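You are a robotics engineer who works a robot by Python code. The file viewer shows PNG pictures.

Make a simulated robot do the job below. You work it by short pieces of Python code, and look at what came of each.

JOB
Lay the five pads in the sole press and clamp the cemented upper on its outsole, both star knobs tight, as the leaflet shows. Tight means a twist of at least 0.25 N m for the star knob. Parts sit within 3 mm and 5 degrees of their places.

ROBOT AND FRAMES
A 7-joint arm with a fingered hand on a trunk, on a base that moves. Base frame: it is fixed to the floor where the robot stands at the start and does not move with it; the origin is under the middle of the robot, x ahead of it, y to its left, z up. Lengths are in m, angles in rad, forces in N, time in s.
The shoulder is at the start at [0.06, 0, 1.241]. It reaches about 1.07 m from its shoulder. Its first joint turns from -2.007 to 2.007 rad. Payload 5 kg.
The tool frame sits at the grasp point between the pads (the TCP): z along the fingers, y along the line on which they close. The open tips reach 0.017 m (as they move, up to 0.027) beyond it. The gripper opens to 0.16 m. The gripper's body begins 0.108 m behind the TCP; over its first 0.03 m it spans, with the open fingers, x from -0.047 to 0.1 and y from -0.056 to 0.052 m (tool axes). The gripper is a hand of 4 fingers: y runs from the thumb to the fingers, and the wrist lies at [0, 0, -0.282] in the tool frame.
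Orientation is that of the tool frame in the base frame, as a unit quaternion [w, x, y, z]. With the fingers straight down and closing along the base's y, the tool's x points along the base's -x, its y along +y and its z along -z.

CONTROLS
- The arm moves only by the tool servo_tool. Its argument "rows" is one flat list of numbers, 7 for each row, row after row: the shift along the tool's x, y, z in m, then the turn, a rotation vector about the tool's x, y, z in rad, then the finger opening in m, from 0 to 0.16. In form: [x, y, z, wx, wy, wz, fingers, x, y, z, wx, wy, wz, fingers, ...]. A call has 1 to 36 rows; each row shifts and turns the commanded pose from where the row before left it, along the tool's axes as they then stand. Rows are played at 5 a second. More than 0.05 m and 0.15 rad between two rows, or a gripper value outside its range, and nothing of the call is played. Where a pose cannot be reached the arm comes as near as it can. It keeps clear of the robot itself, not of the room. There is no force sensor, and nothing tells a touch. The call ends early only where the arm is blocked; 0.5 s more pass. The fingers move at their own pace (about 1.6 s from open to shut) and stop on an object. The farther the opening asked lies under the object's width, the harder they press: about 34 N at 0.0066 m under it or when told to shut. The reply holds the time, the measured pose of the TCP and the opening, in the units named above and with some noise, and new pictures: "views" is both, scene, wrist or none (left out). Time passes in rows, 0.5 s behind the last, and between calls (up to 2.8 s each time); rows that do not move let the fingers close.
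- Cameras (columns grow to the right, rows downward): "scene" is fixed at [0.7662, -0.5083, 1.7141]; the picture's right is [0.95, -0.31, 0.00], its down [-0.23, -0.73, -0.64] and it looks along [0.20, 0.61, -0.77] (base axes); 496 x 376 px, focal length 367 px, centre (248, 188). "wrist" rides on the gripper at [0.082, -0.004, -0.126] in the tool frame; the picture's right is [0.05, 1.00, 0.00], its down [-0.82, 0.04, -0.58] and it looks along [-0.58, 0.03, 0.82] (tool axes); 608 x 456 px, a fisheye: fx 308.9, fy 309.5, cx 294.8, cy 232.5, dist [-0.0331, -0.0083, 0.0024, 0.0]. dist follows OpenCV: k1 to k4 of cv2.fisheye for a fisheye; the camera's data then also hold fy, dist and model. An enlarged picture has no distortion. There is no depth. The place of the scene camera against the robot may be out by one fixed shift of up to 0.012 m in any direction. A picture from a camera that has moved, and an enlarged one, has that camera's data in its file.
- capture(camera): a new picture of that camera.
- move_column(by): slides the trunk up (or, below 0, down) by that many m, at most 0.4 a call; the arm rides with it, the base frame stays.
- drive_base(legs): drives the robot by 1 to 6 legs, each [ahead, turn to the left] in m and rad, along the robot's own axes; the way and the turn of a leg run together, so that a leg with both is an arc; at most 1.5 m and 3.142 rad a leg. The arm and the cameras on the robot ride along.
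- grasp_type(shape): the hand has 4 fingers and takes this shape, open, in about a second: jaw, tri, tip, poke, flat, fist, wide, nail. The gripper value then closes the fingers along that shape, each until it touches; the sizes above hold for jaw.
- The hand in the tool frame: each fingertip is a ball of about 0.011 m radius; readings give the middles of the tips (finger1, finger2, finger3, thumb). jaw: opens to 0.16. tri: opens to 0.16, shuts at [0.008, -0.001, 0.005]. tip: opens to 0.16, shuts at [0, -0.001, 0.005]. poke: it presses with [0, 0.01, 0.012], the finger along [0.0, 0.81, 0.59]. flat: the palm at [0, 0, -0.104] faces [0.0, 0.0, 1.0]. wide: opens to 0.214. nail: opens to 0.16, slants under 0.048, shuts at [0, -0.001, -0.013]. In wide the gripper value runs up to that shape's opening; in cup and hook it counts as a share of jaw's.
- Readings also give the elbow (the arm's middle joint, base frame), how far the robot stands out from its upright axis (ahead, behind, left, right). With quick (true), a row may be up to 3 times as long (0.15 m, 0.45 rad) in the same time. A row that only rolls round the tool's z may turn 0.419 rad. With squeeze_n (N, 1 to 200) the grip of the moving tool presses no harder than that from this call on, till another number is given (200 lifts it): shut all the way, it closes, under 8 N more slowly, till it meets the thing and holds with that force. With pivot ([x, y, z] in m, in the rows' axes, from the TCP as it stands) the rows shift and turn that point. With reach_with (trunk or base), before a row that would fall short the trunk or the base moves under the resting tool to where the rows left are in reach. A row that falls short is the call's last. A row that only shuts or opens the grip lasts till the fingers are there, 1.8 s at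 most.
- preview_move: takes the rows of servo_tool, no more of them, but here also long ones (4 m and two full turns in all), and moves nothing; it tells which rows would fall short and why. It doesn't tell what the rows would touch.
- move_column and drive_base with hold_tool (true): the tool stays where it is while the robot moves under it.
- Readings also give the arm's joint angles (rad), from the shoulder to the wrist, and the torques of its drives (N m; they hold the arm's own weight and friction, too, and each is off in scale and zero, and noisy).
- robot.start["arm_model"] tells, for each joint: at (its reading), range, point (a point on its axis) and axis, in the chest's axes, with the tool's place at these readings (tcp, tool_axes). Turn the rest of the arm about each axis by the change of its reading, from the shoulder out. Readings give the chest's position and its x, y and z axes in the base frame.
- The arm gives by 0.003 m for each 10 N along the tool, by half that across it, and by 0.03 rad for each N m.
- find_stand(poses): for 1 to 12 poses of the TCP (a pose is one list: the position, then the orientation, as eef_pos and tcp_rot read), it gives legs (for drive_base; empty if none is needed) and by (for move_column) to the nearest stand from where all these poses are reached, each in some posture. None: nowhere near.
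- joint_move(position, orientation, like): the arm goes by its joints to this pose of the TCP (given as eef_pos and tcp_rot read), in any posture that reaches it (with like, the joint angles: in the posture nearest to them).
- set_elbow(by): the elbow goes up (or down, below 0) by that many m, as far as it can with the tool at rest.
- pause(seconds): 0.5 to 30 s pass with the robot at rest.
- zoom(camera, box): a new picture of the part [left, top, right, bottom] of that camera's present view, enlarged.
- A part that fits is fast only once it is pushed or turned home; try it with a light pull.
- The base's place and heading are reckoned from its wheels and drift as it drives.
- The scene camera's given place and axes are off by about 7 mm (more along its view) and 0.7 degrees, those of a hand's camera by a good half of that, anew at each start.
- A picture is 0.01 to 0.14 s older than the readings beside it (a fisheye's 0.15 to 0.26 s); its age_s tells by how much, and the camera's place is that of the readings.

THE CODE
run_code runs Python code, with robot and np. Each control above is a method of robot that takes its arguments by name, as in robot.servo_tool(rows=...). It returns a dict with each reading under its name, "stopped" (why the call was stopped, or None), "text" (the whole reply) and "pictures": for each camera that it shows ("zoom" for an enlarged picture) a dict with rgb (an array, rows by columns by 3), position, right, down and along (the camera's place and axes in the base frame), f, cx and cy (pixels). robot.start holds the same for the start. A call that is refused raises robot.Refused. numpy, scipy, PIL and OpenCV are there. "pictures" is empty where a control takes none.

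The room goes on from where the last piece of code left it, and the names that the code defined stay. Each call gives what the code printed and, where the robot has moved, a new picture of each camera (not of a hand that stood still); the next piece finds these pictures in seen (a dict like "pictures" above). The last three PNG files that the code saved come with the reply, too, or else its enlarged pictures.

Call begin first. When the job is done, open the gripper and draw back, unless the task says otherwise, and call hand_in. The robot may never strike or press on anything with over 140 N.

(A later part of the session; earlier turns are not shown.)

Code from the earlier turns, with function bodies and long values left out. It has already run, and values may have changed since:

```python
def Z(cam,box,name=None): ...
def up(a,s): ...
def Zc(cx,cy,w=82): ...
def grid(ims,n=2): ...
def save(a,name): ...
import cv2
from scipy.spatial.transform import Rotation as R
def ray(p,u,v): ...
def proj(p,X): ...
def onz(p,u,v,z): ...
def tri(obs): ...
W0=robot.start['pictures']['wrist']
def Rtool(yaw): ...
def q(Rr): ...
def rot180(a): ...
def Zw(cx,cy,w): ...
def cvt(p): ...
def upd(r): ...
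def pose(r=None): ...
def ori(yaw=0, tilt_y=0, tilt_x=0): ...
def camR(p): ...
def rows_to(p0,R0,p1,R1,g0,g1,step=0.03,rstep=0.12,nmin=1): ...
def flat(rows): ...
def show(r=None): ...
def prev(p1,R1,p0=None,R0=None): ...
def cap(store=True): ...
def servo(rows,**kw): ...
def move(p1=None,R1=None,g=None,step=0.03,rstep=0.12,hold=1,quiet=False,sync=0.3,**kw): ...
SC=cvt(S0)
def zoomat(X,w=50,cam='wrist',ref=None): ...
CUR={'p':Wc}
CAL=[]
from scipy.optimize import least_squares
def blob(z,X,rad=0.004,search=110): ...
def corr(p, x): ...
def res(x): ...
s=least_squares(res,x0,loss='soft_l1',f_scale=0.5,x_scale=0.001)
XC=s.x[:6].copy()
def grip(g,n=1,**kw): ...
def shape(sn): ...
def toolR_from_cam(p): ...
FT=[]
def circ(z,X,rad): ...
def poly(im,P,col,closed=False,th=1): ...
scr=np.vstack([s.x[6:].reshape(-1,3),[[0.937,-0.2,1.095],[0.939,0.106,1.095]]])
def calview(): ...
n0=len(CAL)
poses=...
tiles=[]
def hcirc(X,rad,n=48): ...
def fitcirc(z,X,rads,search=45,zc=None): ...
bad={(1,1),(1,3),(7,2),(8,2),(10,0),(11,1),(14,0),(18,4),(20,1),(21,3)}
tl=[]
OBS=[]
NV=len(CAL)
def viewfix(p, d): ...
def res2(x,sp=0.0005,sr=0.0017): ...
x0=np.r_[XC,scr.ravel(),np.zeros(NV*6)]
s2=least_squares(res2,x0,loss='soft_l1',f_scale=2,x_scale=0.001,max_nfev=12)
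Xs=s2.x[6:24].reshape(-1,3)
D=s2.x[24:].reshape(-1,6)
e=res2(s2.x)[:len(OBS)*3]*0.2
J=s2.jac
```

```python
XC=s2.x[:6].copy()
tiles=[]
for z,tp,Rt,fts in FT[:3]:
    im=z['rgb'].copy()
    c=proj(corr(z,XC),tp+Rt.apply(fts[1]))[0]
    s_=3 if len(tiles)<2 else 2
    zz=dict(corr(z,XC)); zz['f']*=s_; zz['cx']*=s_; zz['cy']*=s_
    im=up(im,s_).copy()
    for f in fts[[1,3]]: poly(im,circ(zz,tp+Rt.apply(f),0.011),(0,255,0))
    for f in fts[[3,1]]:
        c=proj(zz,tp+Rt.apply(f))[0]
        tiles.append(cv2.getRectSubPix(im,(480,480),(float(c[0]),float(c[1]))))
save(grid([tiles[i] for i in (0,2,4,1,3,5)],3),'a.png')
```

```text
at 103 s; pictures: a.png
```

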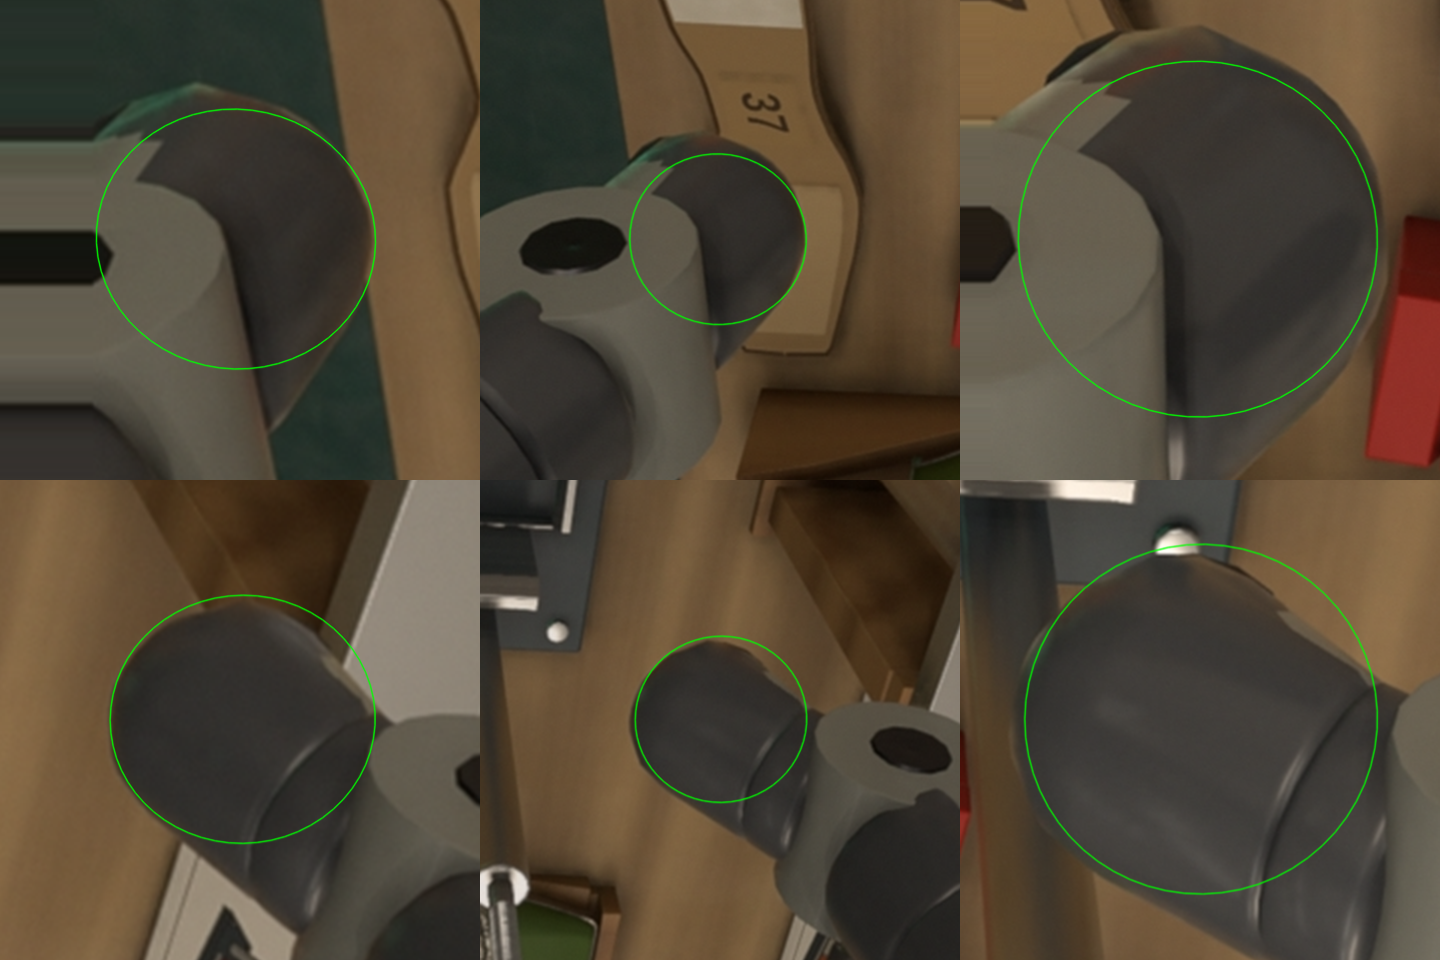

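```python
def cap():
    p=corr(cvt(robot.capture(camera='wrist')['pictures']['wrist']),XC); CUR['p']=p; return p
def zoomat(X,w=50,cam='wrist'):
    ref=CUR['p'] if cam=='wrist' else SC
    u,v=proj(ref,X)[0]
    W,H=(608,456) if cam=='wrist' else (496,376)
    box=[max(0,u-w/2),max(0,v-w/2),min(W,u+w/2),min(H,v+w/2)]
    z=cvt(Z(cam,box))
    return corr(z,XC) if cam=='wrist' else z
def zoomsz(X,size,cam='wrist'):
    ref=CUR['p'] if cam=='wrist' else SC
    D=np.linalg.norm(np.array(X)-ref['position'])
    return zoomat(np.array(X,float),size/D*ref['f'],cam)
def look(p1,R1,**kw):
    move(p1,R1,**kw); upd(robot.pause(seconds=0.5)); return cap()
def rect(z,O,ex,ey,rx,ry,ppm=5,gridmm=10):
    # picture of the plane O+x*ex+y*ey ; x to the right, y up ; ranges in mm
    xs=np.arange(rx[0],rx[1],1/ppm)+.5/ppm; ys=np.arange(ry[1],ry[0],-1/ppm)-.5/ppm
    Xg,Yg=np.meshgrid(xs,ys)
    P=np.array(O)+(Xg.reshape(-1,1)*np.array(ex)+Yg.reshape(-1,1)*np.array(ey))/1000
    uv=(proj(z,P)-0.5).astype(np.float32)
    im=cv2.remap(z['rgb'],uv[:,0].reshape(Xg.shape),uv[:,1].reshape(Xg.shape),cv2.INTER_CUBIC)
    im=np.clip(255*(im/255.)**0.75,0,255).astype(np.uint8)
    if gridmm:
        ov=im.copy()
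        for x in range(int(np.ceil(rx[0]/gridmm))*gridmm,int(rx[1])+1,gridmm):
            c=int(round((x-rx[0])*ppm)); cv2.line(ov,(c,0),(c,im.shape[0]),(0,255,255) if x else (255,0,255),1); cv2.putText(im,str(x),(c+2,11),0,0.36,(255,255,0))
        for y in range(int(np.ceil(ry[0]/gridmm))*gridmm,int(ry[1])+1,gridmm):
            c=int(round((ry[1]-y)*ppm)); cv2.line(ov,(0,c),(im.shape[1],c),(0,255,255) if y else (255,0,255),1); cv2.putText(im,str(y),(1,c-2),0,0.36,(255,255,0))
        im=cv2.addWeighted(im,0.75,ov,0.25,0)
    return im
PR=np.array([0.937,-0.2039]);PL=np.array([0.939,0.1062])
PC=np.r_[(PR+PL)/2,0]; PA=np.r_[(PR-PL)/np.linalg.norm(PL-PR),0]  # PA: heel -> toe
PB=np.cross([0,0,1],PA)  # away from the robot
EZ=np.array([0,0,1.])
def PP(a,b,z): return PC+PA*a+PB*b+EZ*z
print(PC,PA,PB)
PV=[]
for p1,R1 in [([1.01,-0.049,1.15],ori(0)),([0.86,-0.049,1.15],ori(0,15))]:
    look(p1,R1); PV.append([zoomsz(PP(a,0,0.87),0.15) for a in (-0.07,0.07)])
ims=[]
for v in PV:
    ims.append(np.hstack([rect(v[0],PP(0,0,0.875),PA,PB,(-140,0),(-45,45),6),rect(v[1],PP(0,0,0.875),PA,PB,(0,140),(-45,45),6)]))
save(np.vstack(ims),'a.png')
```

```text
[ 0.938  -0.0488  0.    ] [-0.0064 -1.      0.    ] [ 1.     -0.0064  0.    ]
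at [ 1.0096 -0.0497  1.1498] err mm [-0.4 -0.7 -0.2] deg [ 0.    0.   -0.05] gap 0.1598 q [0.654, 0.473, 0.911, 2.049, -0.764, 0.997, -1.299]
at [ 0.8588 -0.0497  1.15  ] err mm [-1.2 -0.7  0. ] deg [-0.12 -0.21 -0.12] gap 0.1598 q [0.812, 0.328, 1.047, 2.29, -0.581, 1.126, -1.443]
at 108 s; pictures: scene, wrist, a.png
```

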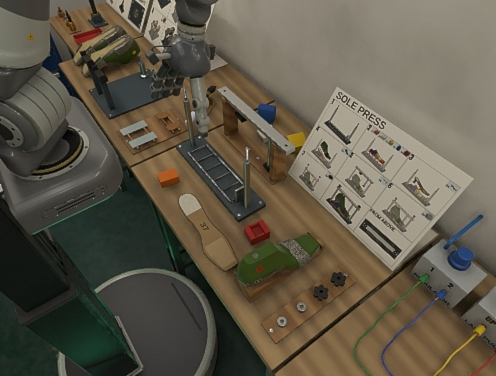

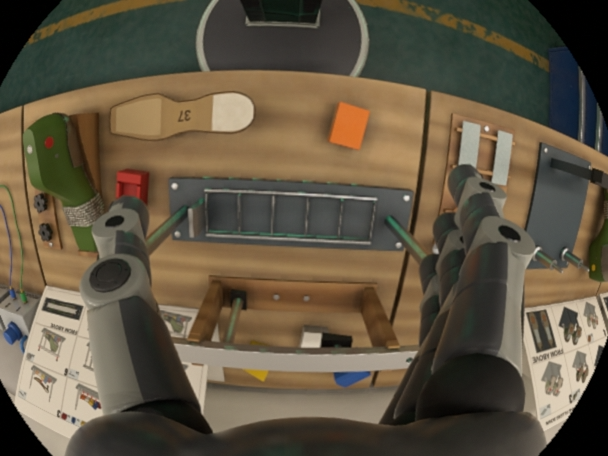

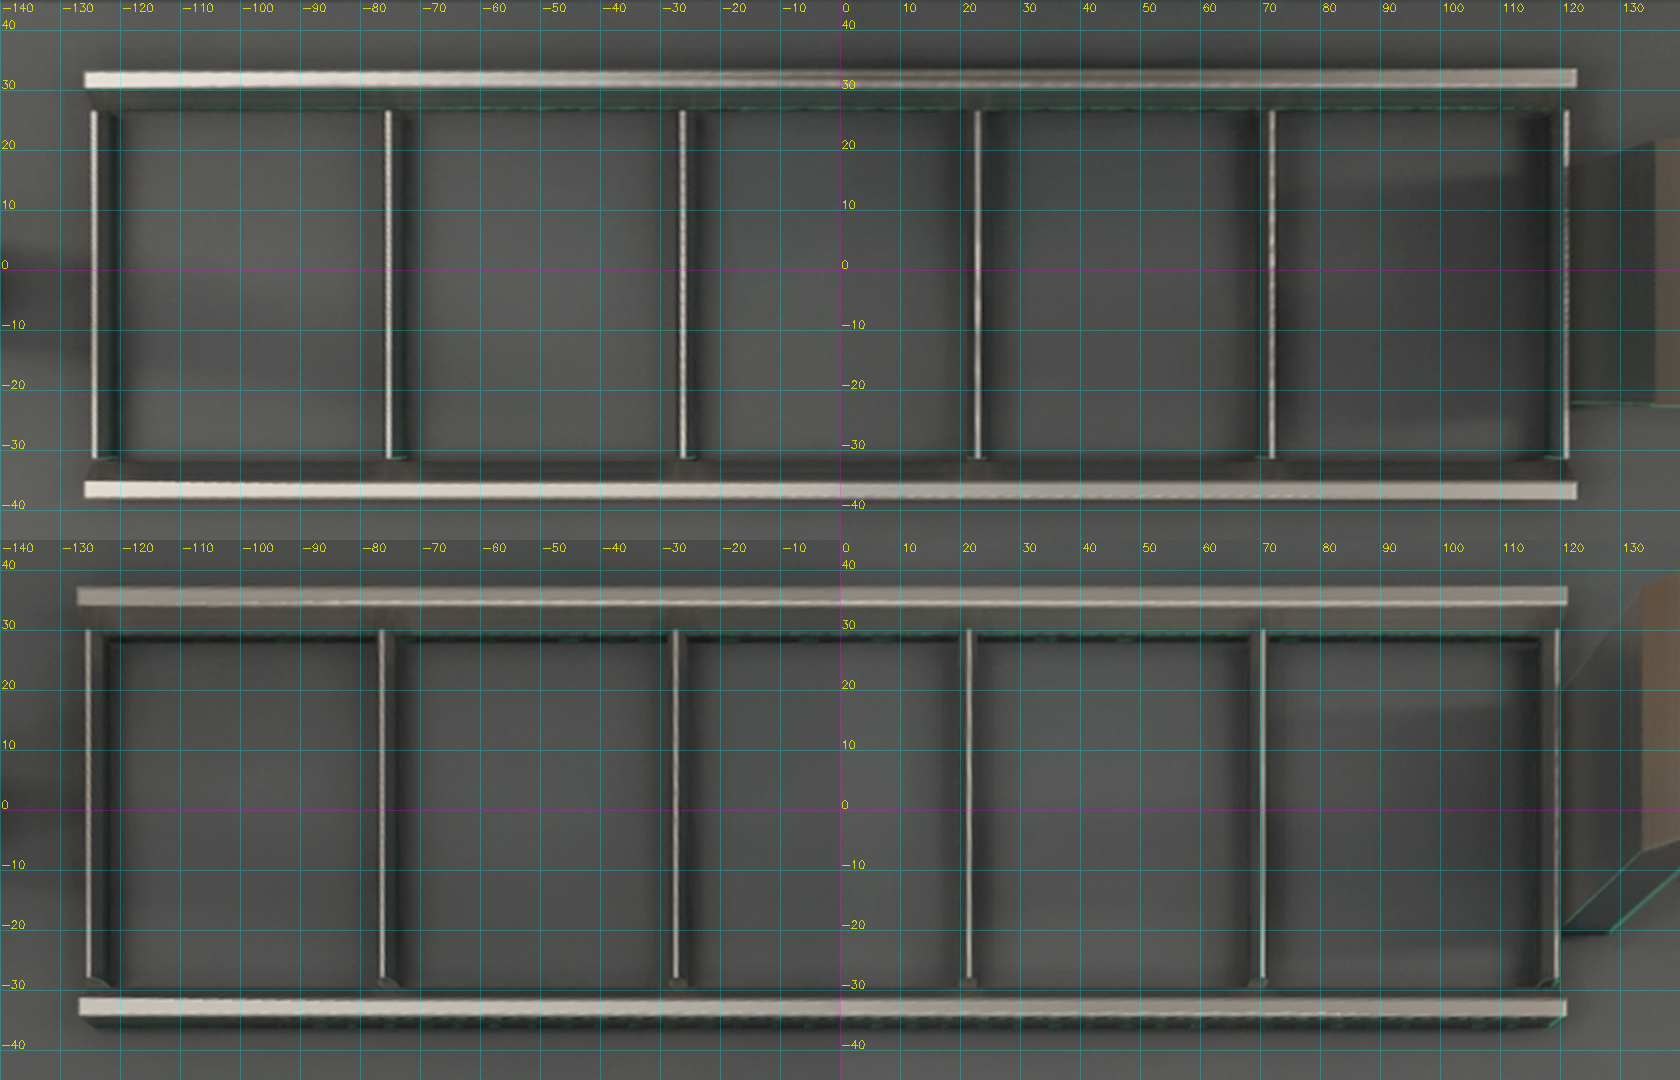

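```python
LM=Xs.copy()
def refine(ids=(0,1,2,3),verbose=True,search=30):
    p=CUR['p']; ob=[]
    for i in ids:
        u,v=proj(p,LM[i])[0]
        if 22<u<586 and 22<v<400:
            z=zoomat(LM[i],40); b=fitcirc(z,LM[i],[0.0045] if i<4 else [0.0032],search=search); ob.append((i,z,b[1],b[0]))
    def f(d):
        out=[]
        for i,z,c,sc in ob:
            o,dd=ray(viewfix(z,d),*c); e=LM[i]-o; out+=list((e-dd*(e@dd))/0.0002)
        return np.r_[out,d[:3]/0.0005,d[3:]/0.002]
    s=least_squares(f,np.zeros(6),loss='soft_l1',x_scale=0.001)
    if verbose: print('ids',[(o[0],int(o[3])) for o in ob],'before',(f(np.zeros(6))[:-6]*0.2).round(1),'after',(f(s.x)[:-6]*.2).round(1),'D',(s.x[:3]*1000).round(2),np.degrees(s.x[3:]).round(2))
    return s.x
d2=refine()
look([1.01,-0.049,1.15],ori(0)); d1=refine()
v=[viewfix(zoomsz(PP(a,0,0.87),0.15),d1) for a in (-0.07,0.07)]
ims=[]
for v in (v,[viewfix(z,d2) for z in PV[1]]):
    ims.append(np.hstack([rect(v[0],PP(0,0,0.875),PA,PB,(-140,0),(-45,45),6),rect(v[1],PP(0,0,0.875),PA,PB,(0,140),(-45,45),6)]))
save(np.vstack(ims),'a.png')
```

```text
ids [(0, 1089), (1, 1008), (2, 1079), (3, 989)] before [-1.3 -0.3 -0.2 -1.1 -0.2 -0.4 -1.2  0.2 -0.2 -1.2  0.1 -0.4] after [-0.  -0.1  0.   0.   0.  -0.   0.   0.1  0.  -0.1 -0.  -0. ] D [-0.14  0.01  0.24] [-0.    0.12 -0.01]
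at [ 1.0094 -0.0507  1.1488] err mm [-0.6 -1.7 -1.2] deg [-0.11  0.02 -0.05] gap 0.1598 q [0.644, 0.469, 0.895, 2.051, -0.754, 0.986, -1.302]
ids [(0, 977), (1, 1045), (2, 1016), (3, 1056)] before [-0.2  0.8 -0.3 -0.3  0.7 -0.3 -0.1  1.3  0.6 -0.   1.4  0.6] after [ 0.1 -0.   0.  -0.1 -0.1  0.   0.   0.   0.  -0.   0.1  0. ] D [-0.   0.1  0.7] [ 0.1   0.02 -0.03]
at 110 s; pictures: scene, wrist, a.png
```

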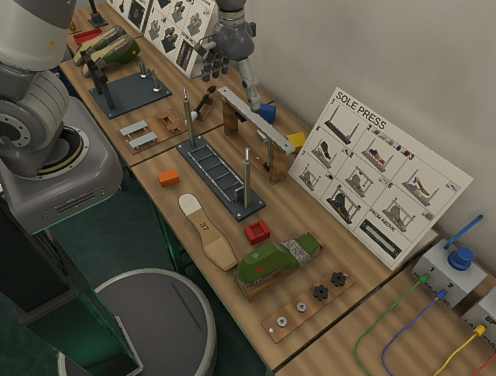

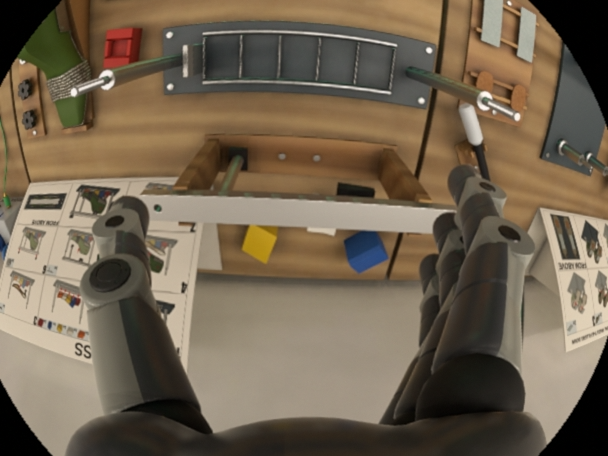

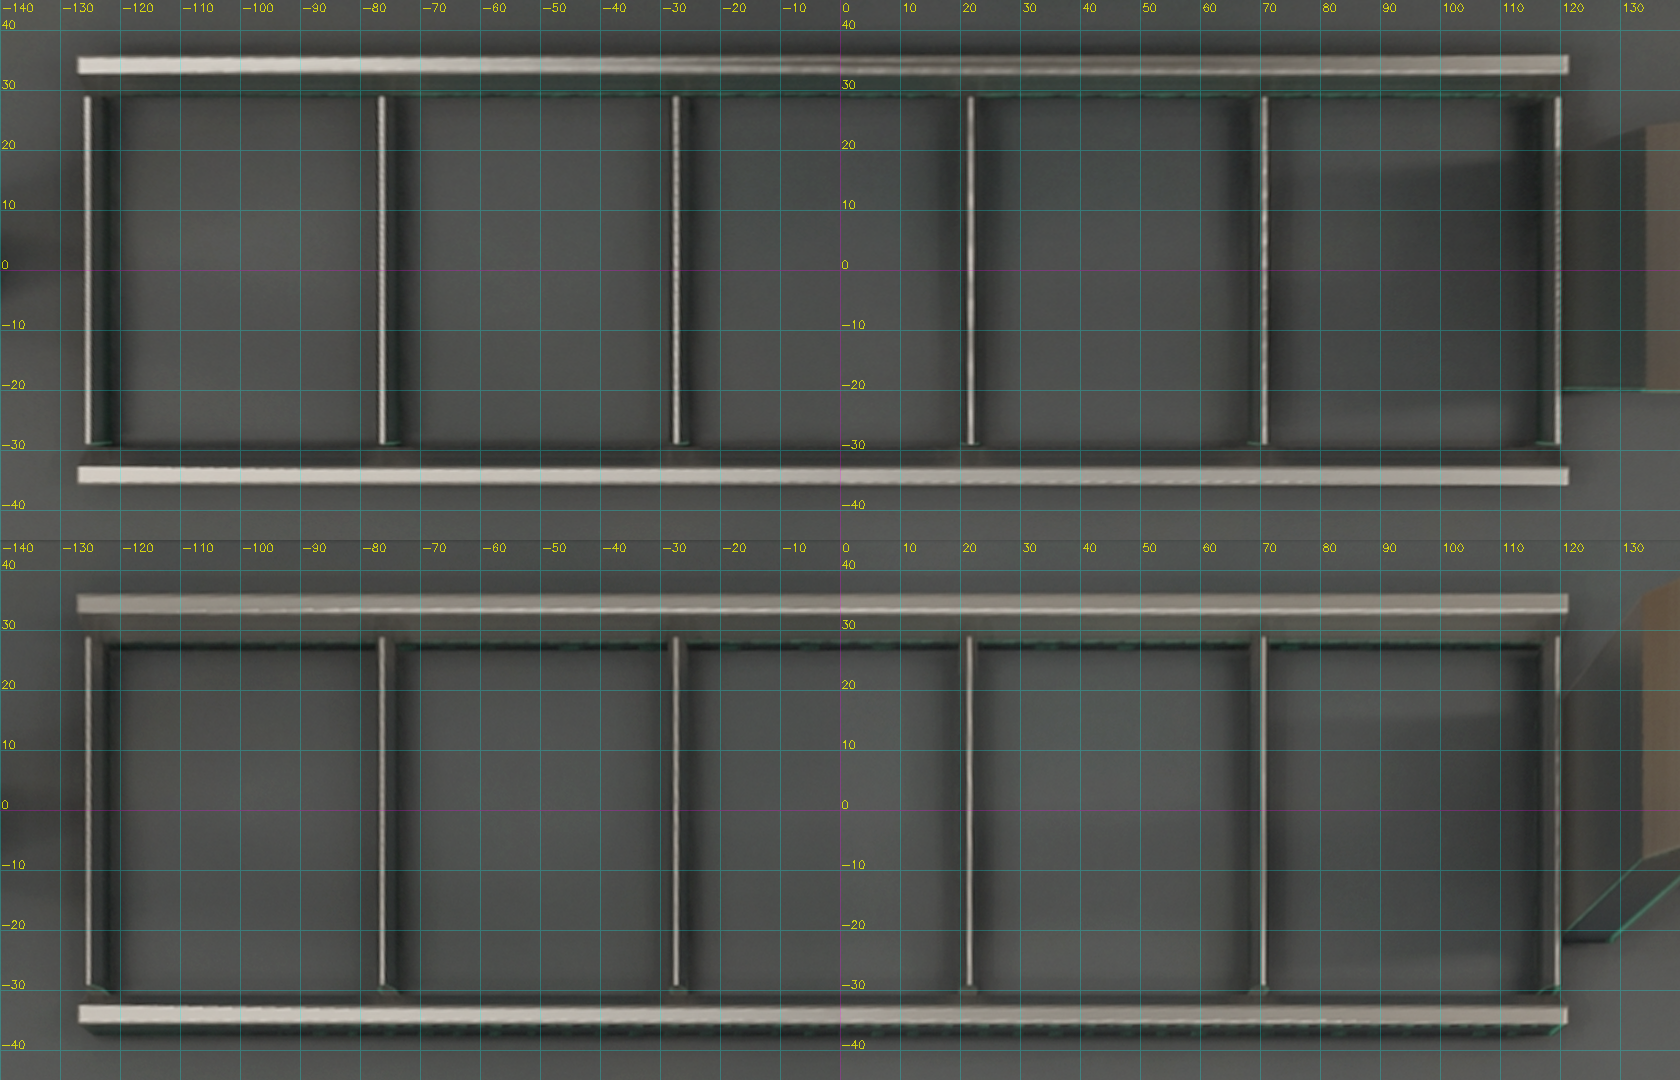

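```python
POCK=dict(red=-0.1009,blue=-0.0519,yellow=-0.0029,white=0.0461,orange=0.0951)
EST=dict(blue=[1.225,0.10,0.88],yellow=[1.215,-0.075,0.875],white=[1.155,0.025,0.865],orange=[0.805,0.04,0.865],red=[0.91,-0.277,0.865])
PADV={k:[] for k in EST}
ims=[]
for p1,R1 in [([1.18,0.12,1.15],ori(-90)),([1.17,0.02,1.15],ori(-180)),([1.17,-0.03,1.15],ori(-245))]:
    t=prev(p1,R1).split('\n')[0]
    if 'every row' not in t: print('skip',p1,t); continue
    look(p1,R1)
    for n in ('blue','yellow','white'):
        z=zoomsz(EST[n],0.13); PADV[n].append(z); ims.append(cv2.resize(z['rgb'],(500,500),interpolation=cv2.INTER_AREA))
save(grid(ims,3),'a.png')
```

```text
at [1.18   0.12   1.1495] err mm [ 0.   0.  -0.5] deg [-0.16  0.03 -0.02] gap 0.1598 q [-0.058, 0.831, 0.485, 1.272, -0.77, 1.337, 0.192]
at [1.1705 0.0213 1.1492] err mm [ 0.5  1.3 -0.8] deg [ 0.36  0.06 -0.05] gap 0.1598 q [-0.07, 0.696, 0.19, 1.435, -0.468, 1.203, 1.522]
at [ 1.1695 -0.0306  1.1498] err mm [-0.5 -0.6 -0.2] deg [-0.18  0.31 -0.18] gap 0.1598 q [-0.161, 0.674, -0.063, 1.464, -0.283, 1.189, 2.463]
at 121 s; pictures: scene, wrist, a.png
```

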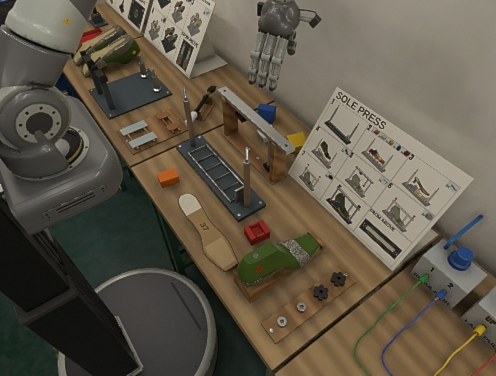

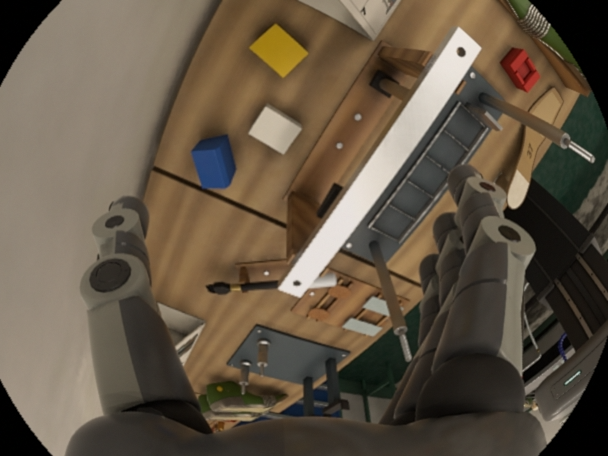

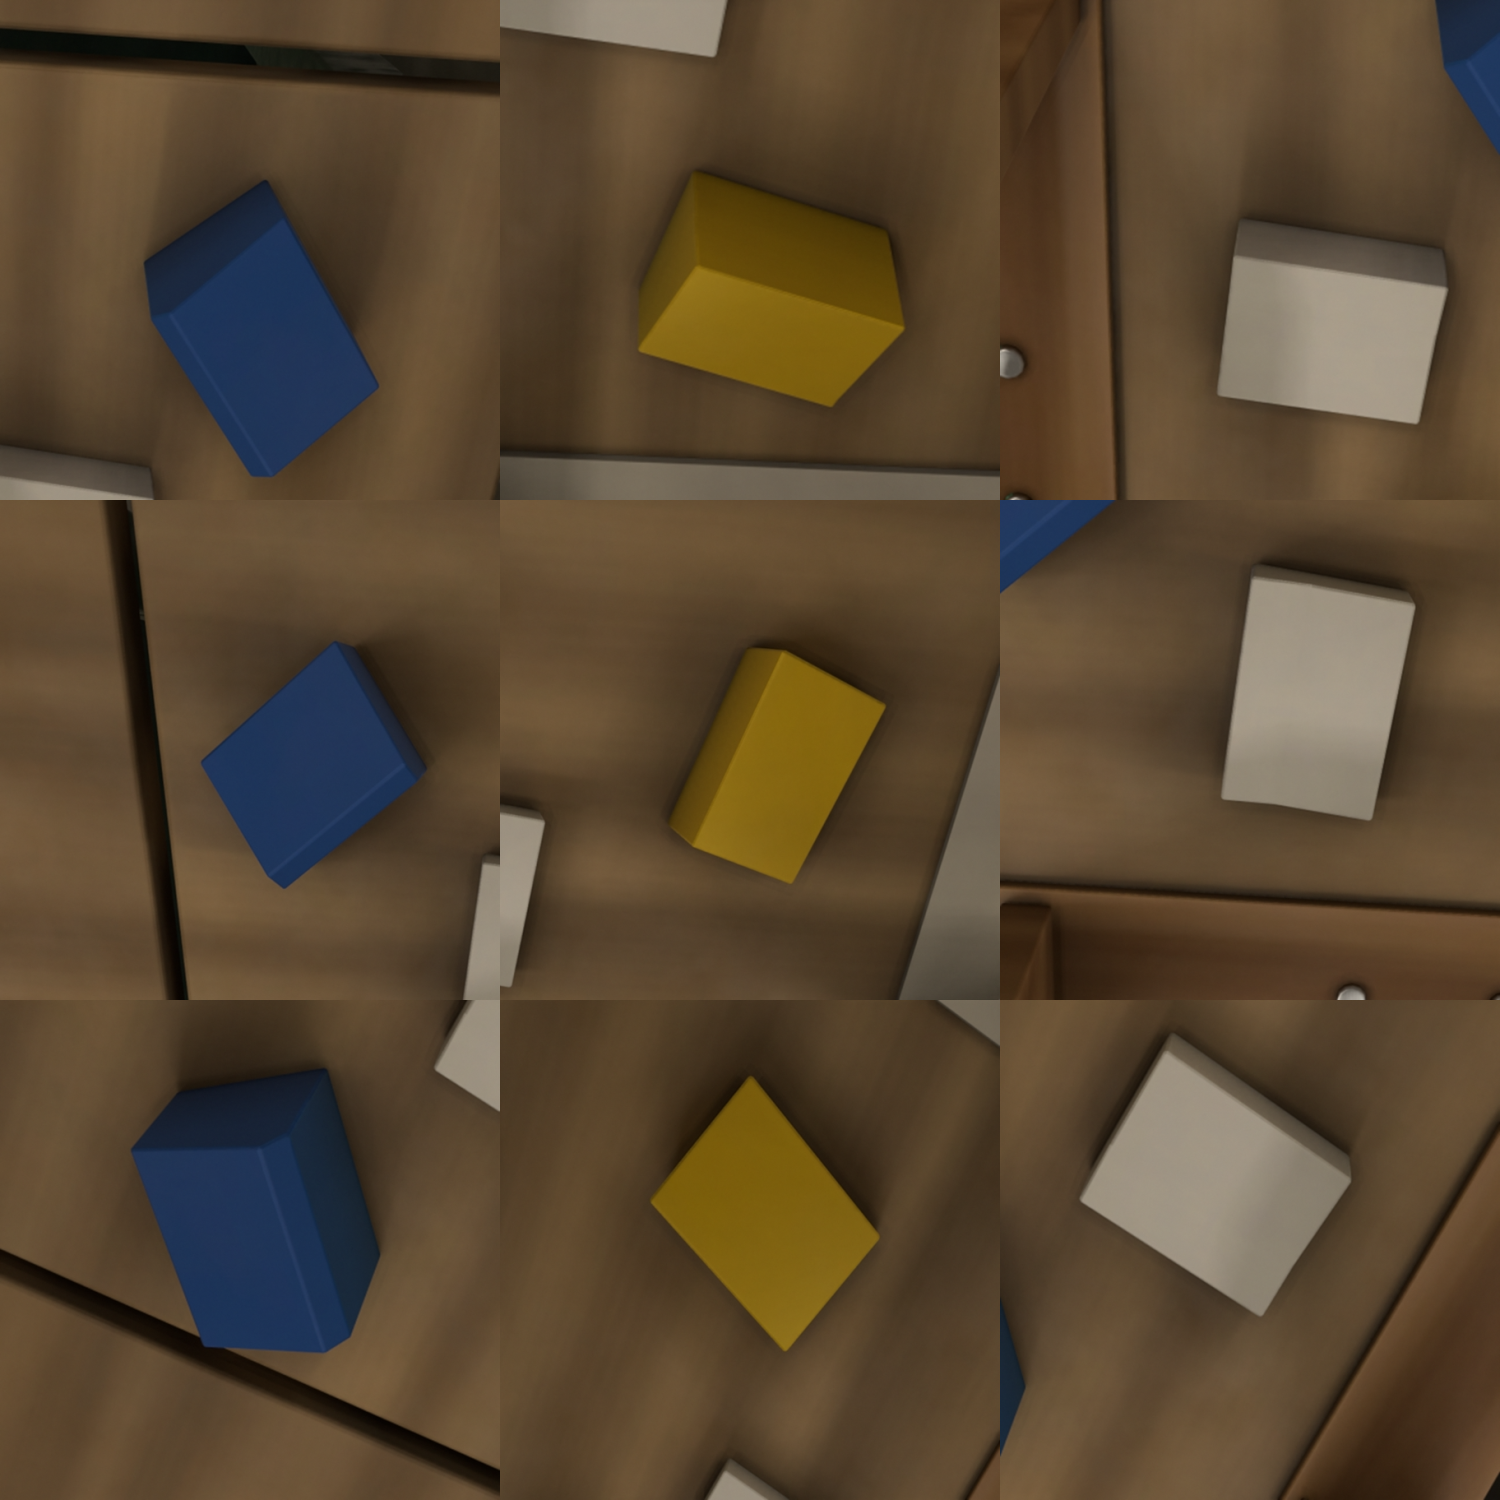

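```python
k=608/500
def T(n,pts):
    col={'blue':0,'yellow':1,'white':2}[n]
    ob=[(PADV[n][i],(p[0]-500*col)*k,(p[1]-500*i)*k) for i,p in enumerate(pts) if p]
    X,e=tri(ob); print(n,X,(e*1000).round(1)); return X
Y=[T('yellow',p) for p in [[(697,266),(693,846),(786,1351)],[(905,327),(783,650),(650,1202)],[(832,407),(886,705),(751,1076)],[(638,350),(792,884),(880,1237)],[(695,170),(668,823),None],[(889,231),(748,649),None]]]
Wt=[T('white',p) for p in [[(1234,255),(1222,799),(1261,1316)],[(1447,288),(1252,576),(1080,1199)],[(1418,424),(1415,604),(1164,1046)],[(1217,395),(1371,821),(1351,1181)],[(1443,250),(1255,563),None],[(1241,219),None,None] if 0 else [None,(1408,591),(1172,1033)]]]
B=[T('blue',p) for p in [[(284,218),(201,763),(204,1346)],[(379,386),(336,642),(132,1150)],[(272,477),(406,765),(260,1148)],[(172,314),(268,877),(324,1352)],[(251,476),(417,780),(290,1136)],[(152,318),(284,889),(350,1338)],[None,(426,768),(327,1068)],[(144,262),None,(380,1253)],[None,(355,645),(180,1092)]]]
for A in (Y,Wt,B): print([round(np.linalg.norm((A[i]-A[(i+1)%4])[:2])*1000,1) for i in range(4)])
```

```text
yellow [ 1.2002 -0.0647  0.897 ] [0.4 0.6 0.8]
yellow [ 1.255  -0.0809  0.8973] [0.4 0.7 0.8]
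yellow [ 1.2421 -0.123   0.8799] [0.5 0.8 0.9]
yellow [ 1.1873 -0.1064  0.8793] [0.3 0.6 0.7]
yellow [ 1.201  -0.064   0.8539] [0.3 0.3]
yellow [ 1.2552 -0.0804  0.8554] [0.2 0.2]
white [1.1494 0.0327 0.8775] [0.3 0.5 0.7]
white [1.2065 0.0266 0.8778] [0.4 0.9 0.9]
white [ 1.2021 -0.0173  0.874 ] [0.4 0.7 0.5]
white [ 1.1448 -0.0107  0.875 ] [0.3 0.5 0.7]
white [1.2069 0.0265 0.853 ] [0.3 0.3]
white [ 1.2015 -0.0166  0.8498] [0.7 0.7]
blue [1.2334 0.121  0.8996] [0.3 0.4 0.7]
blue [1.2677 0.0756 0.8993] [0.6 0.3 0.9]
blue [1.2374 0.0525 0.9155] [0.5 0.4 0.8]
blue [1.2035 0.0983 0.9155] [0.7 0.3 0.8]
blue [1.2326 0.0493 0.9079] [0.4 0.9 1.1]
blue [1.1987 0.0947 0.9085] [0.6 0.4 1. ]
blue [1.233  0.0503 0.8486] [0.6 0.6]
blue [1.1987 0.0944 0.8518] [0.5 0.5]
blue [1.268  0.0758 0.85  ] [1. 1.]
[np.float64(57.2), np.float64(44.0), np.float64(57.3), np.float64(43.6)]
[np.float64(57.4), np.float64(44.1), np.float64(57.7), np.float64(43.6)]
[np.float64(56.9), np.float64(38.1), np.float64(57.0), np.float64(37.6)]
at 121 s; pictures: none, as the robot has not moved
```

```python
A1=look([1.17,0.0,1.15],ori(-100,10)); zA=zoomat(np.array([1.2,-0.14,0.97]),250)
A2=look([1.08,-0.08,1.17],ori(-30,10)); zB=zoomat(np.array([1.2,-0.14,0.97]),250)
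save(np.hstack([up(zA['rgb'],1.4),up(zB['rgb'],1.4)]),'a.png')
save(np.hstack([up(A1['rgb'],1.4),up(A2['rgb'],1.4)]),'b.png')
```

```text
at [1.1686 0.0005 1.1496] err mm [-1.4  0.5 -0.4] deg [0.01 0.02 0.06] gap 0.1598 q [0.302, 0.724, 0.578, 1.517, -0.552, 1.108, 0.152]
at [ 1.0813 -0.0786  1.1683] err mm [ 1.3  1.4 -1.7] deg [-0.09 -0.17  0.02] gap 0.1598 q [0.585, 0.681, 0.815, 1.662, -0.792, 1.365, -1.101]
at 129 s; pictures: scene, wrist, a.png, b.png
```

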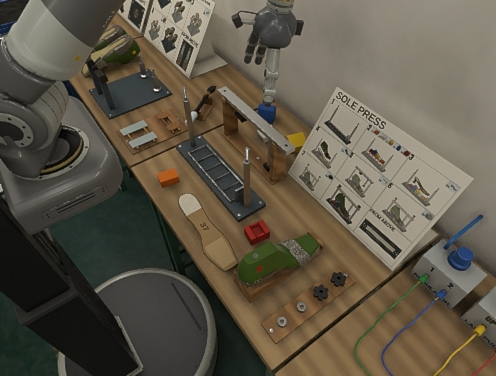

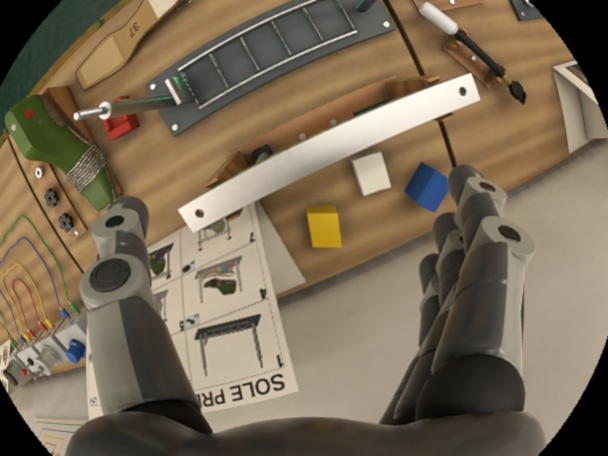

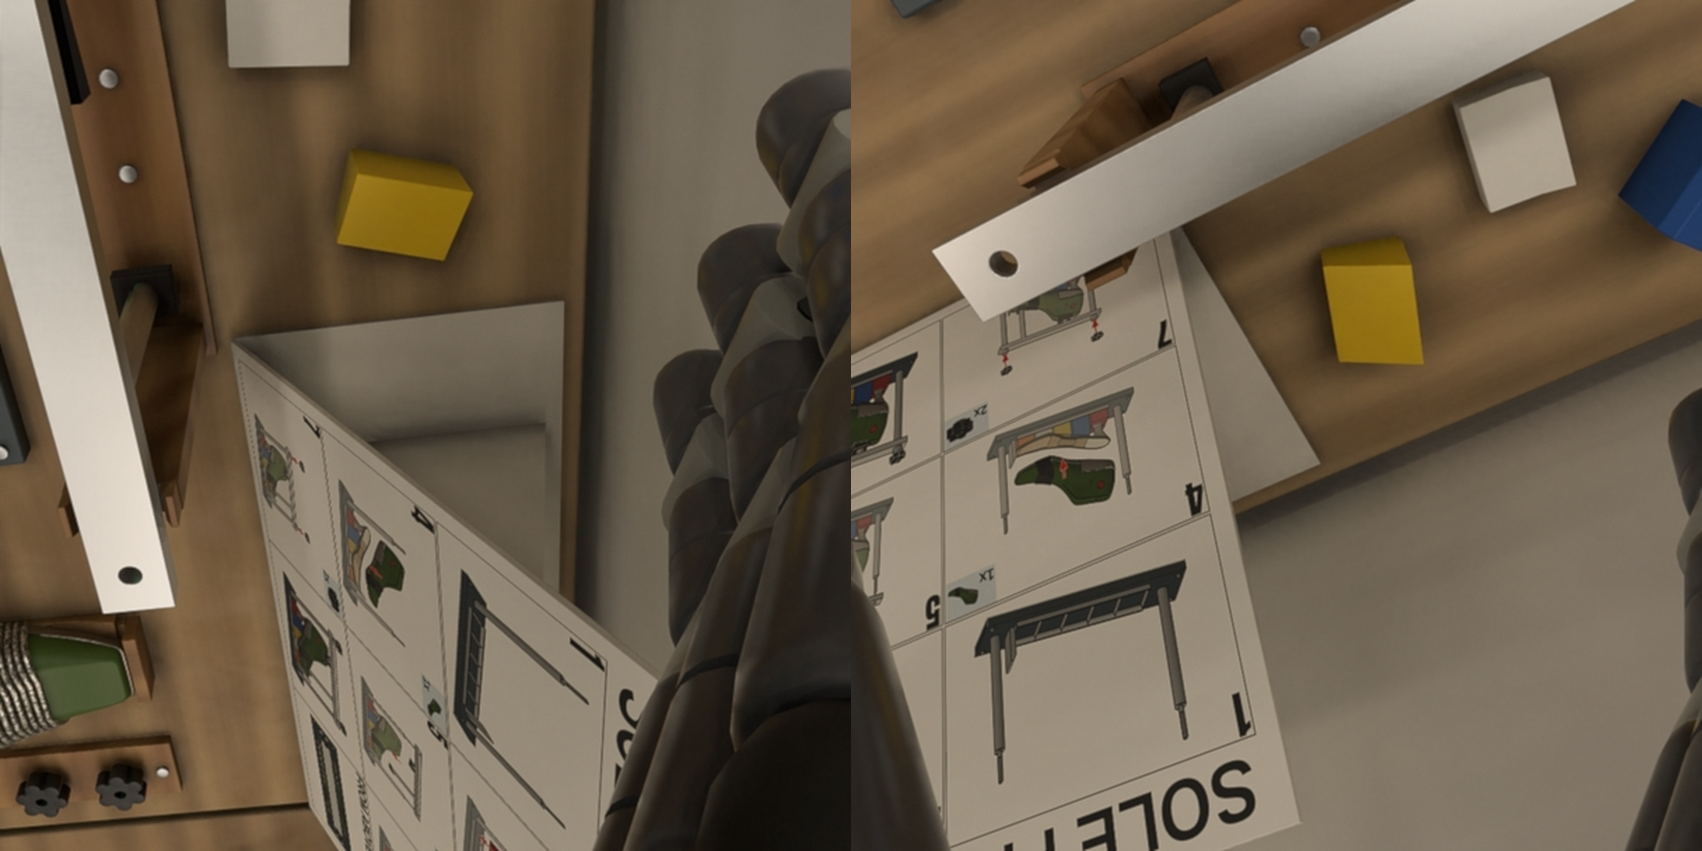

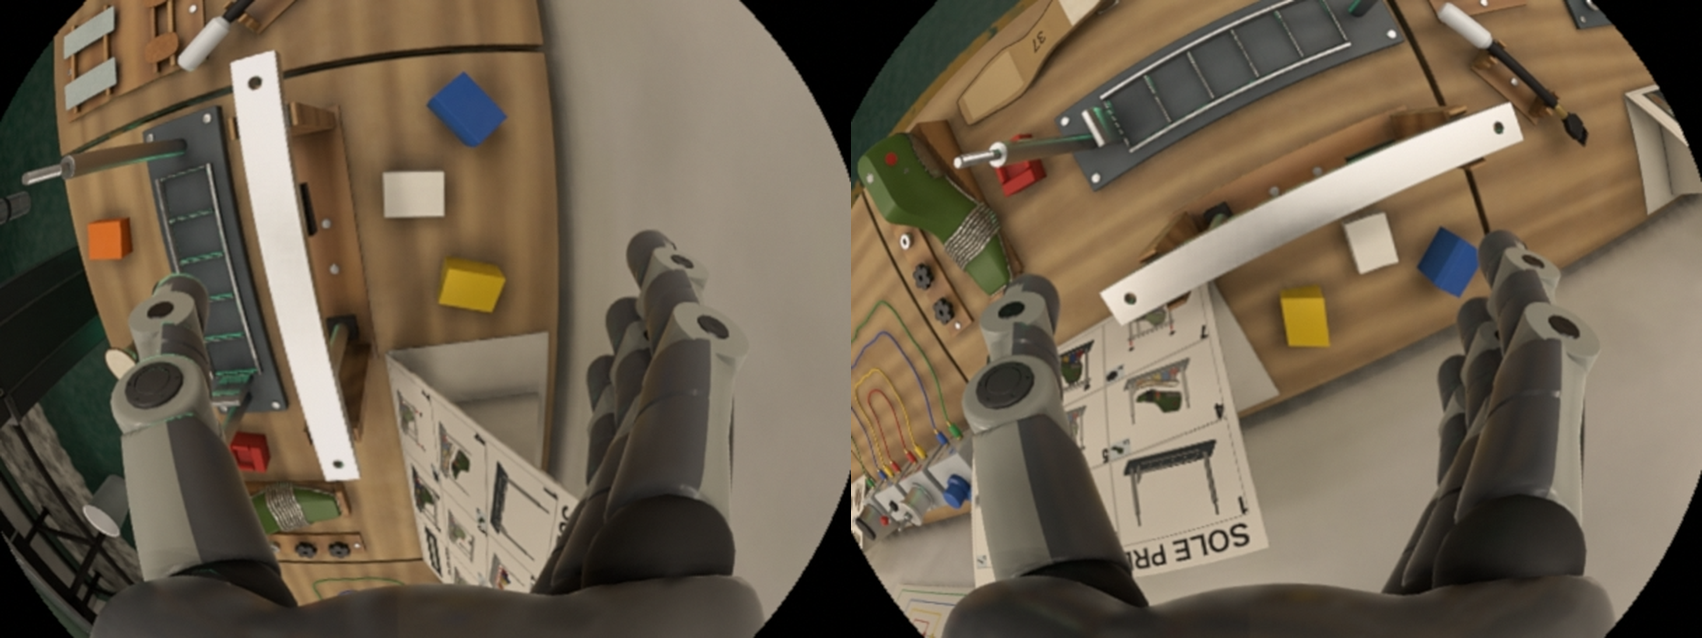

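```python
k=1/1.4
def t2(a,b): 
    X,e=tri([(zA,a[0]*k,a[1]*k),(zB,(b[0]-851)*k,b[1]*k)]); return X,(e*1000).round(1)
print('leaf base far corner',t2((563,302),(1319,464)))
print('leaf bottom',onz(zA,232*k,342*k,0.854))
print('bar hole R',t2((130,575),(1003,263)))
print('bar corners',t2((103,612),(933,250)),t2((174,606),(982,321)))
print('bar hole L',tri([(A1,254*k,83*k),(A2,(1498-851)*k,128*k)]))
print('leaf top',tri([(zB,(1300-851)*k,821*k),(SC,336,86)]))
print('far edge',onz(zA,595*k,10*k,.851),onz(zA,578*k,560*k,.851))
print('stand base far edge',onz(zA,216*k,350*k,.855),onz(zA,160*k,5*k,.855))
print('upright top',t2((176,524),(1118,282)))
```

```text
leaf base far corner (array([ 1.3129, -0.1706,  0.8541]), array([0.5, 0.5]))
leaf bottom [ 1.1218 -0.1722  0.854 ]
bar hole R (array([ 1.0818, -0.1913,  1.0133]), array([0.8, 0.8]))
bar corners (array([ 1.0661, -0.2103,  1.0135]), array([0.7, 0.7])) (array([ 1.0972, -0.2113,  1.0133]), array([0.6, 0.6]))
bar hole L (array([1.0835, 0.1199, 1.0139]), array([0.0005, 0.0005]))
leaf top (array([ 1.2652, -0.1652,  1.1248]), array([0.0037, 0.0037]))
far edge [ 1.3278 -0.0119  0.851 ] [ 1.3268 -0.3693  0.851 ]
stand base far edge [ 1.1119 -0.1757  0.855 ] [1.1153 0.0179 0.855 ]
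upright top (array([ 1.1067, -0.1578,  1.021 ]), array([3.3, 3.3]))
at 129 s; pictures: none, as the robot has not moved
```

```python
A3=look([1.15,0.2,1.17],ori(0,-25))
z3=zoomat(np.array([1.33,0.16,0.85]),110)
save(np.hstack([up(A3['rgb'],608/456),z3['rgb']]),'a.png')
W0c=corr(cvt(W0),XC)
im=up(W0['rgb'][220:340,170:470],4); im=np.clip(255*(im/255.)**0.55,0,255).astype(np.uint8); save(im,'b.png')
for vv in range(255,300,5): print(vv,onz(W0c,370,vv,0)[0].round(3),W0['rgb'][vv,370])
```

```text
at [1.1518 0.2019 1.1687] err mm [ 1.8  1.9 -1.3] deg [-0.11 -0.02  0.01] gap 0.1598 q [-0.035, 0.675, 0.726, 1.689, -1.274, 0.915, -0.538]
255 1.339 [20 29 21]
260 1.376 [24 34 25]
265 1.414 [26 38 26]
270 1.454 [25 35 25]
275 1.495 [82 75 66]
280 1.537 [89 81 70]
285 1.58 [89 81 70]
290 1.626 [50 50 35]
295 1.672 [91 73 46]
at 132 s; pictures: scene, wrist, a.png, b.png
```

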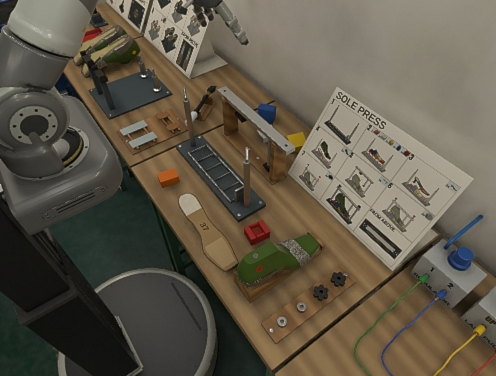

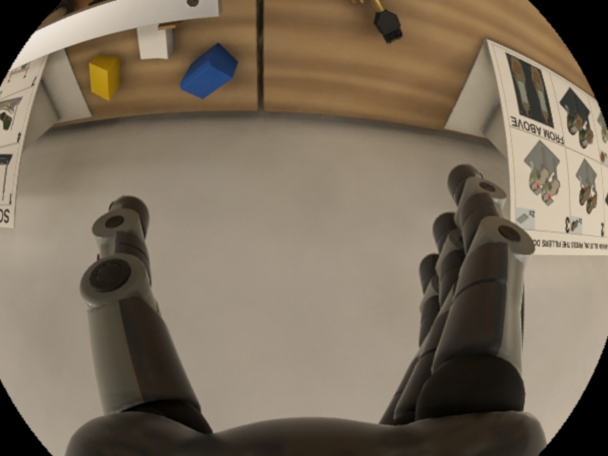

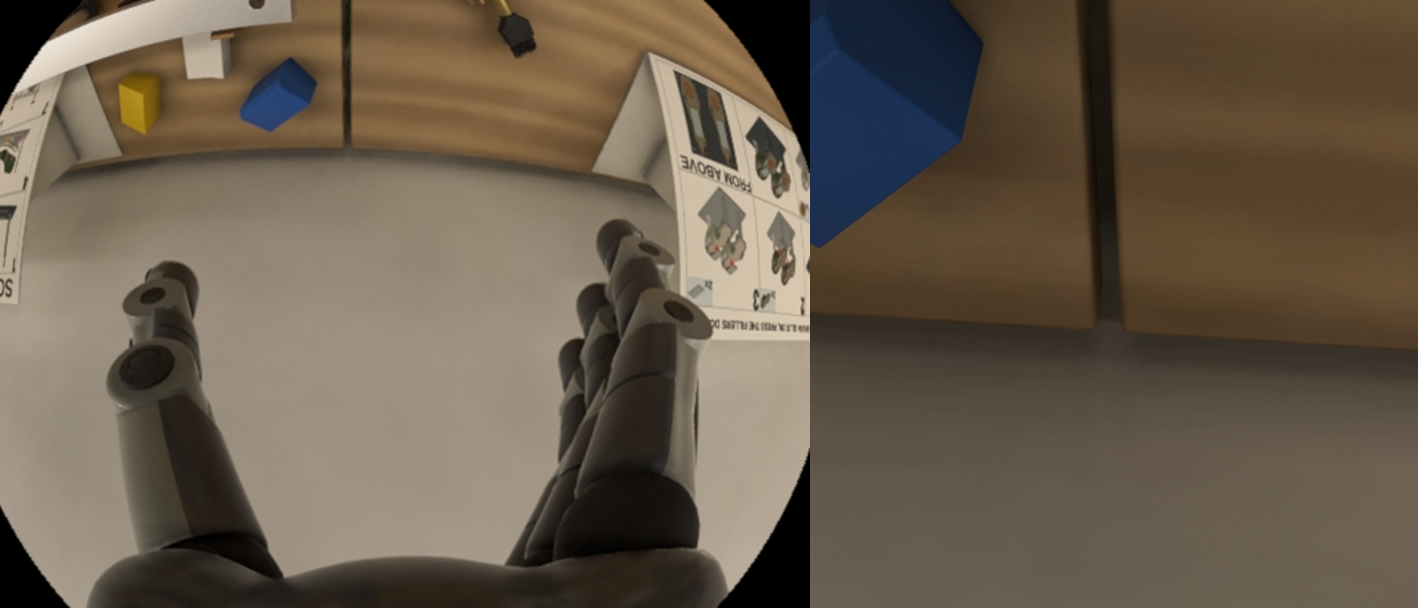

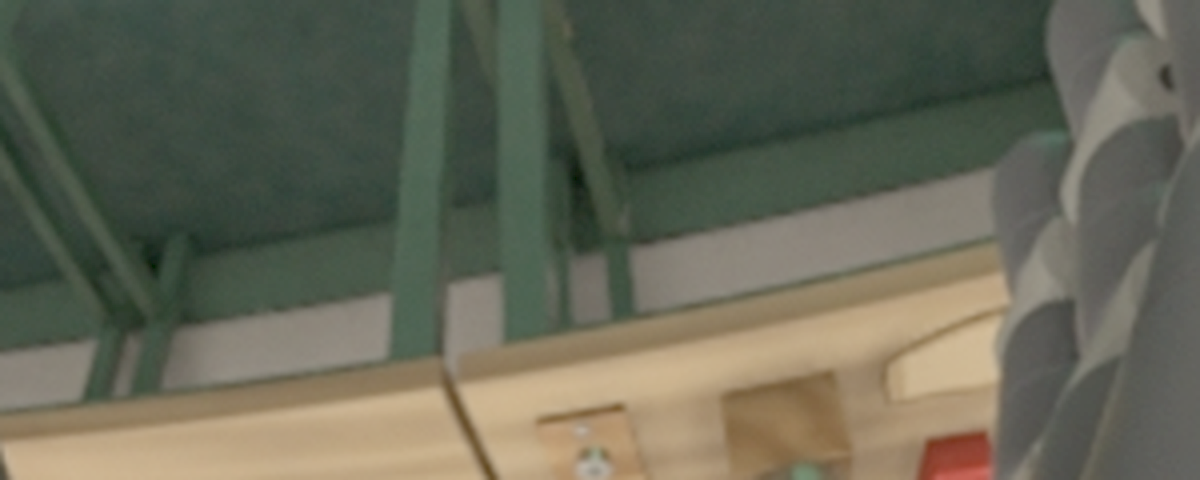

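```python
ims=[]
for n,pl in [('orange',[([0.84,0.08,1.15],ori(-90)),([0.84,0.0,1.15],ori(-170)),([0.82,-0.03,1.15],ori(-240))]),('red',[([0.9,-0.32,1.15],ori(-260)),([0.92,-0.28,1.15],ori(-170)),([0.87,-0.24,1.15],ori(-70))])]:
    for p1,R1 in pl:
        t=prev(p1,R1).split('\n')[0]
        if 'every row' not in t: print('skip',p1,t); continue
        look(p1,R1)
        z=zoomsz(EST[n],0.13); PADV[n].append(z); ims.append(cv2.resize(z['rgb'],(500,500),interpolation=cv2.INTER_AREA))
while len(ims)%3: ims.append(ims[0]*0)
save(grid(ims,3),'a.png')
```

```text
at [0.8422 0.0784 1.1503] err mm [ 2.2 -1.6  0.3] deg [ 0.04 -0.25  0.14] gap 0.1598 q [0.271, 0.096, 0.852, 2.407, -0.325, 0.778, 0.464]
at [0.8387 0.001  1.1501] err mm [-1.3  1.   0.1] deg [ 0.    0.   -0.23] gap 0.1598 q [0.333, -0.019, 0.67, 2.501, -0.176, 0.764, 1.513]
at [ 0.8226 -0.0293  1.1518] err mm [2.6 0.7 1.8] deg [0.16 0.02 0.06] gap 0.1598 q [0.513, -0.11, 0.745, 2.56, -0.077, 0.775, 2.539]
at [ 0.8968 -0.3196  1.1498] err mm [-3.2  0.4 -0.2] deg [ 0.06 -0.25 -0.01] gap 0.1598 q [0.89, 0.229, 0.358, 2.206, -0.335, 0.84, 2.283]
at [ 0.9191 -0.2795  1.1488] err mm [-0.9  0.5 -1.2] deg [-0.14 -0.33  0.13] gap 0.1598 q [1.021, 0.258, 0.627, 2.206, -0.452, 0.853, 0.922]
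at [ 0.8703 -0.2403  1.151 ] err mm [ 0.3 -0.3  1. ] deg [0.16 0.16 0.05] gap 0.1598 q [1.389, 0.161, 1.025, 2.377, -0.426, 0.806, -0.768]
at 153 s; pictures: scene, wrist, a.png
```

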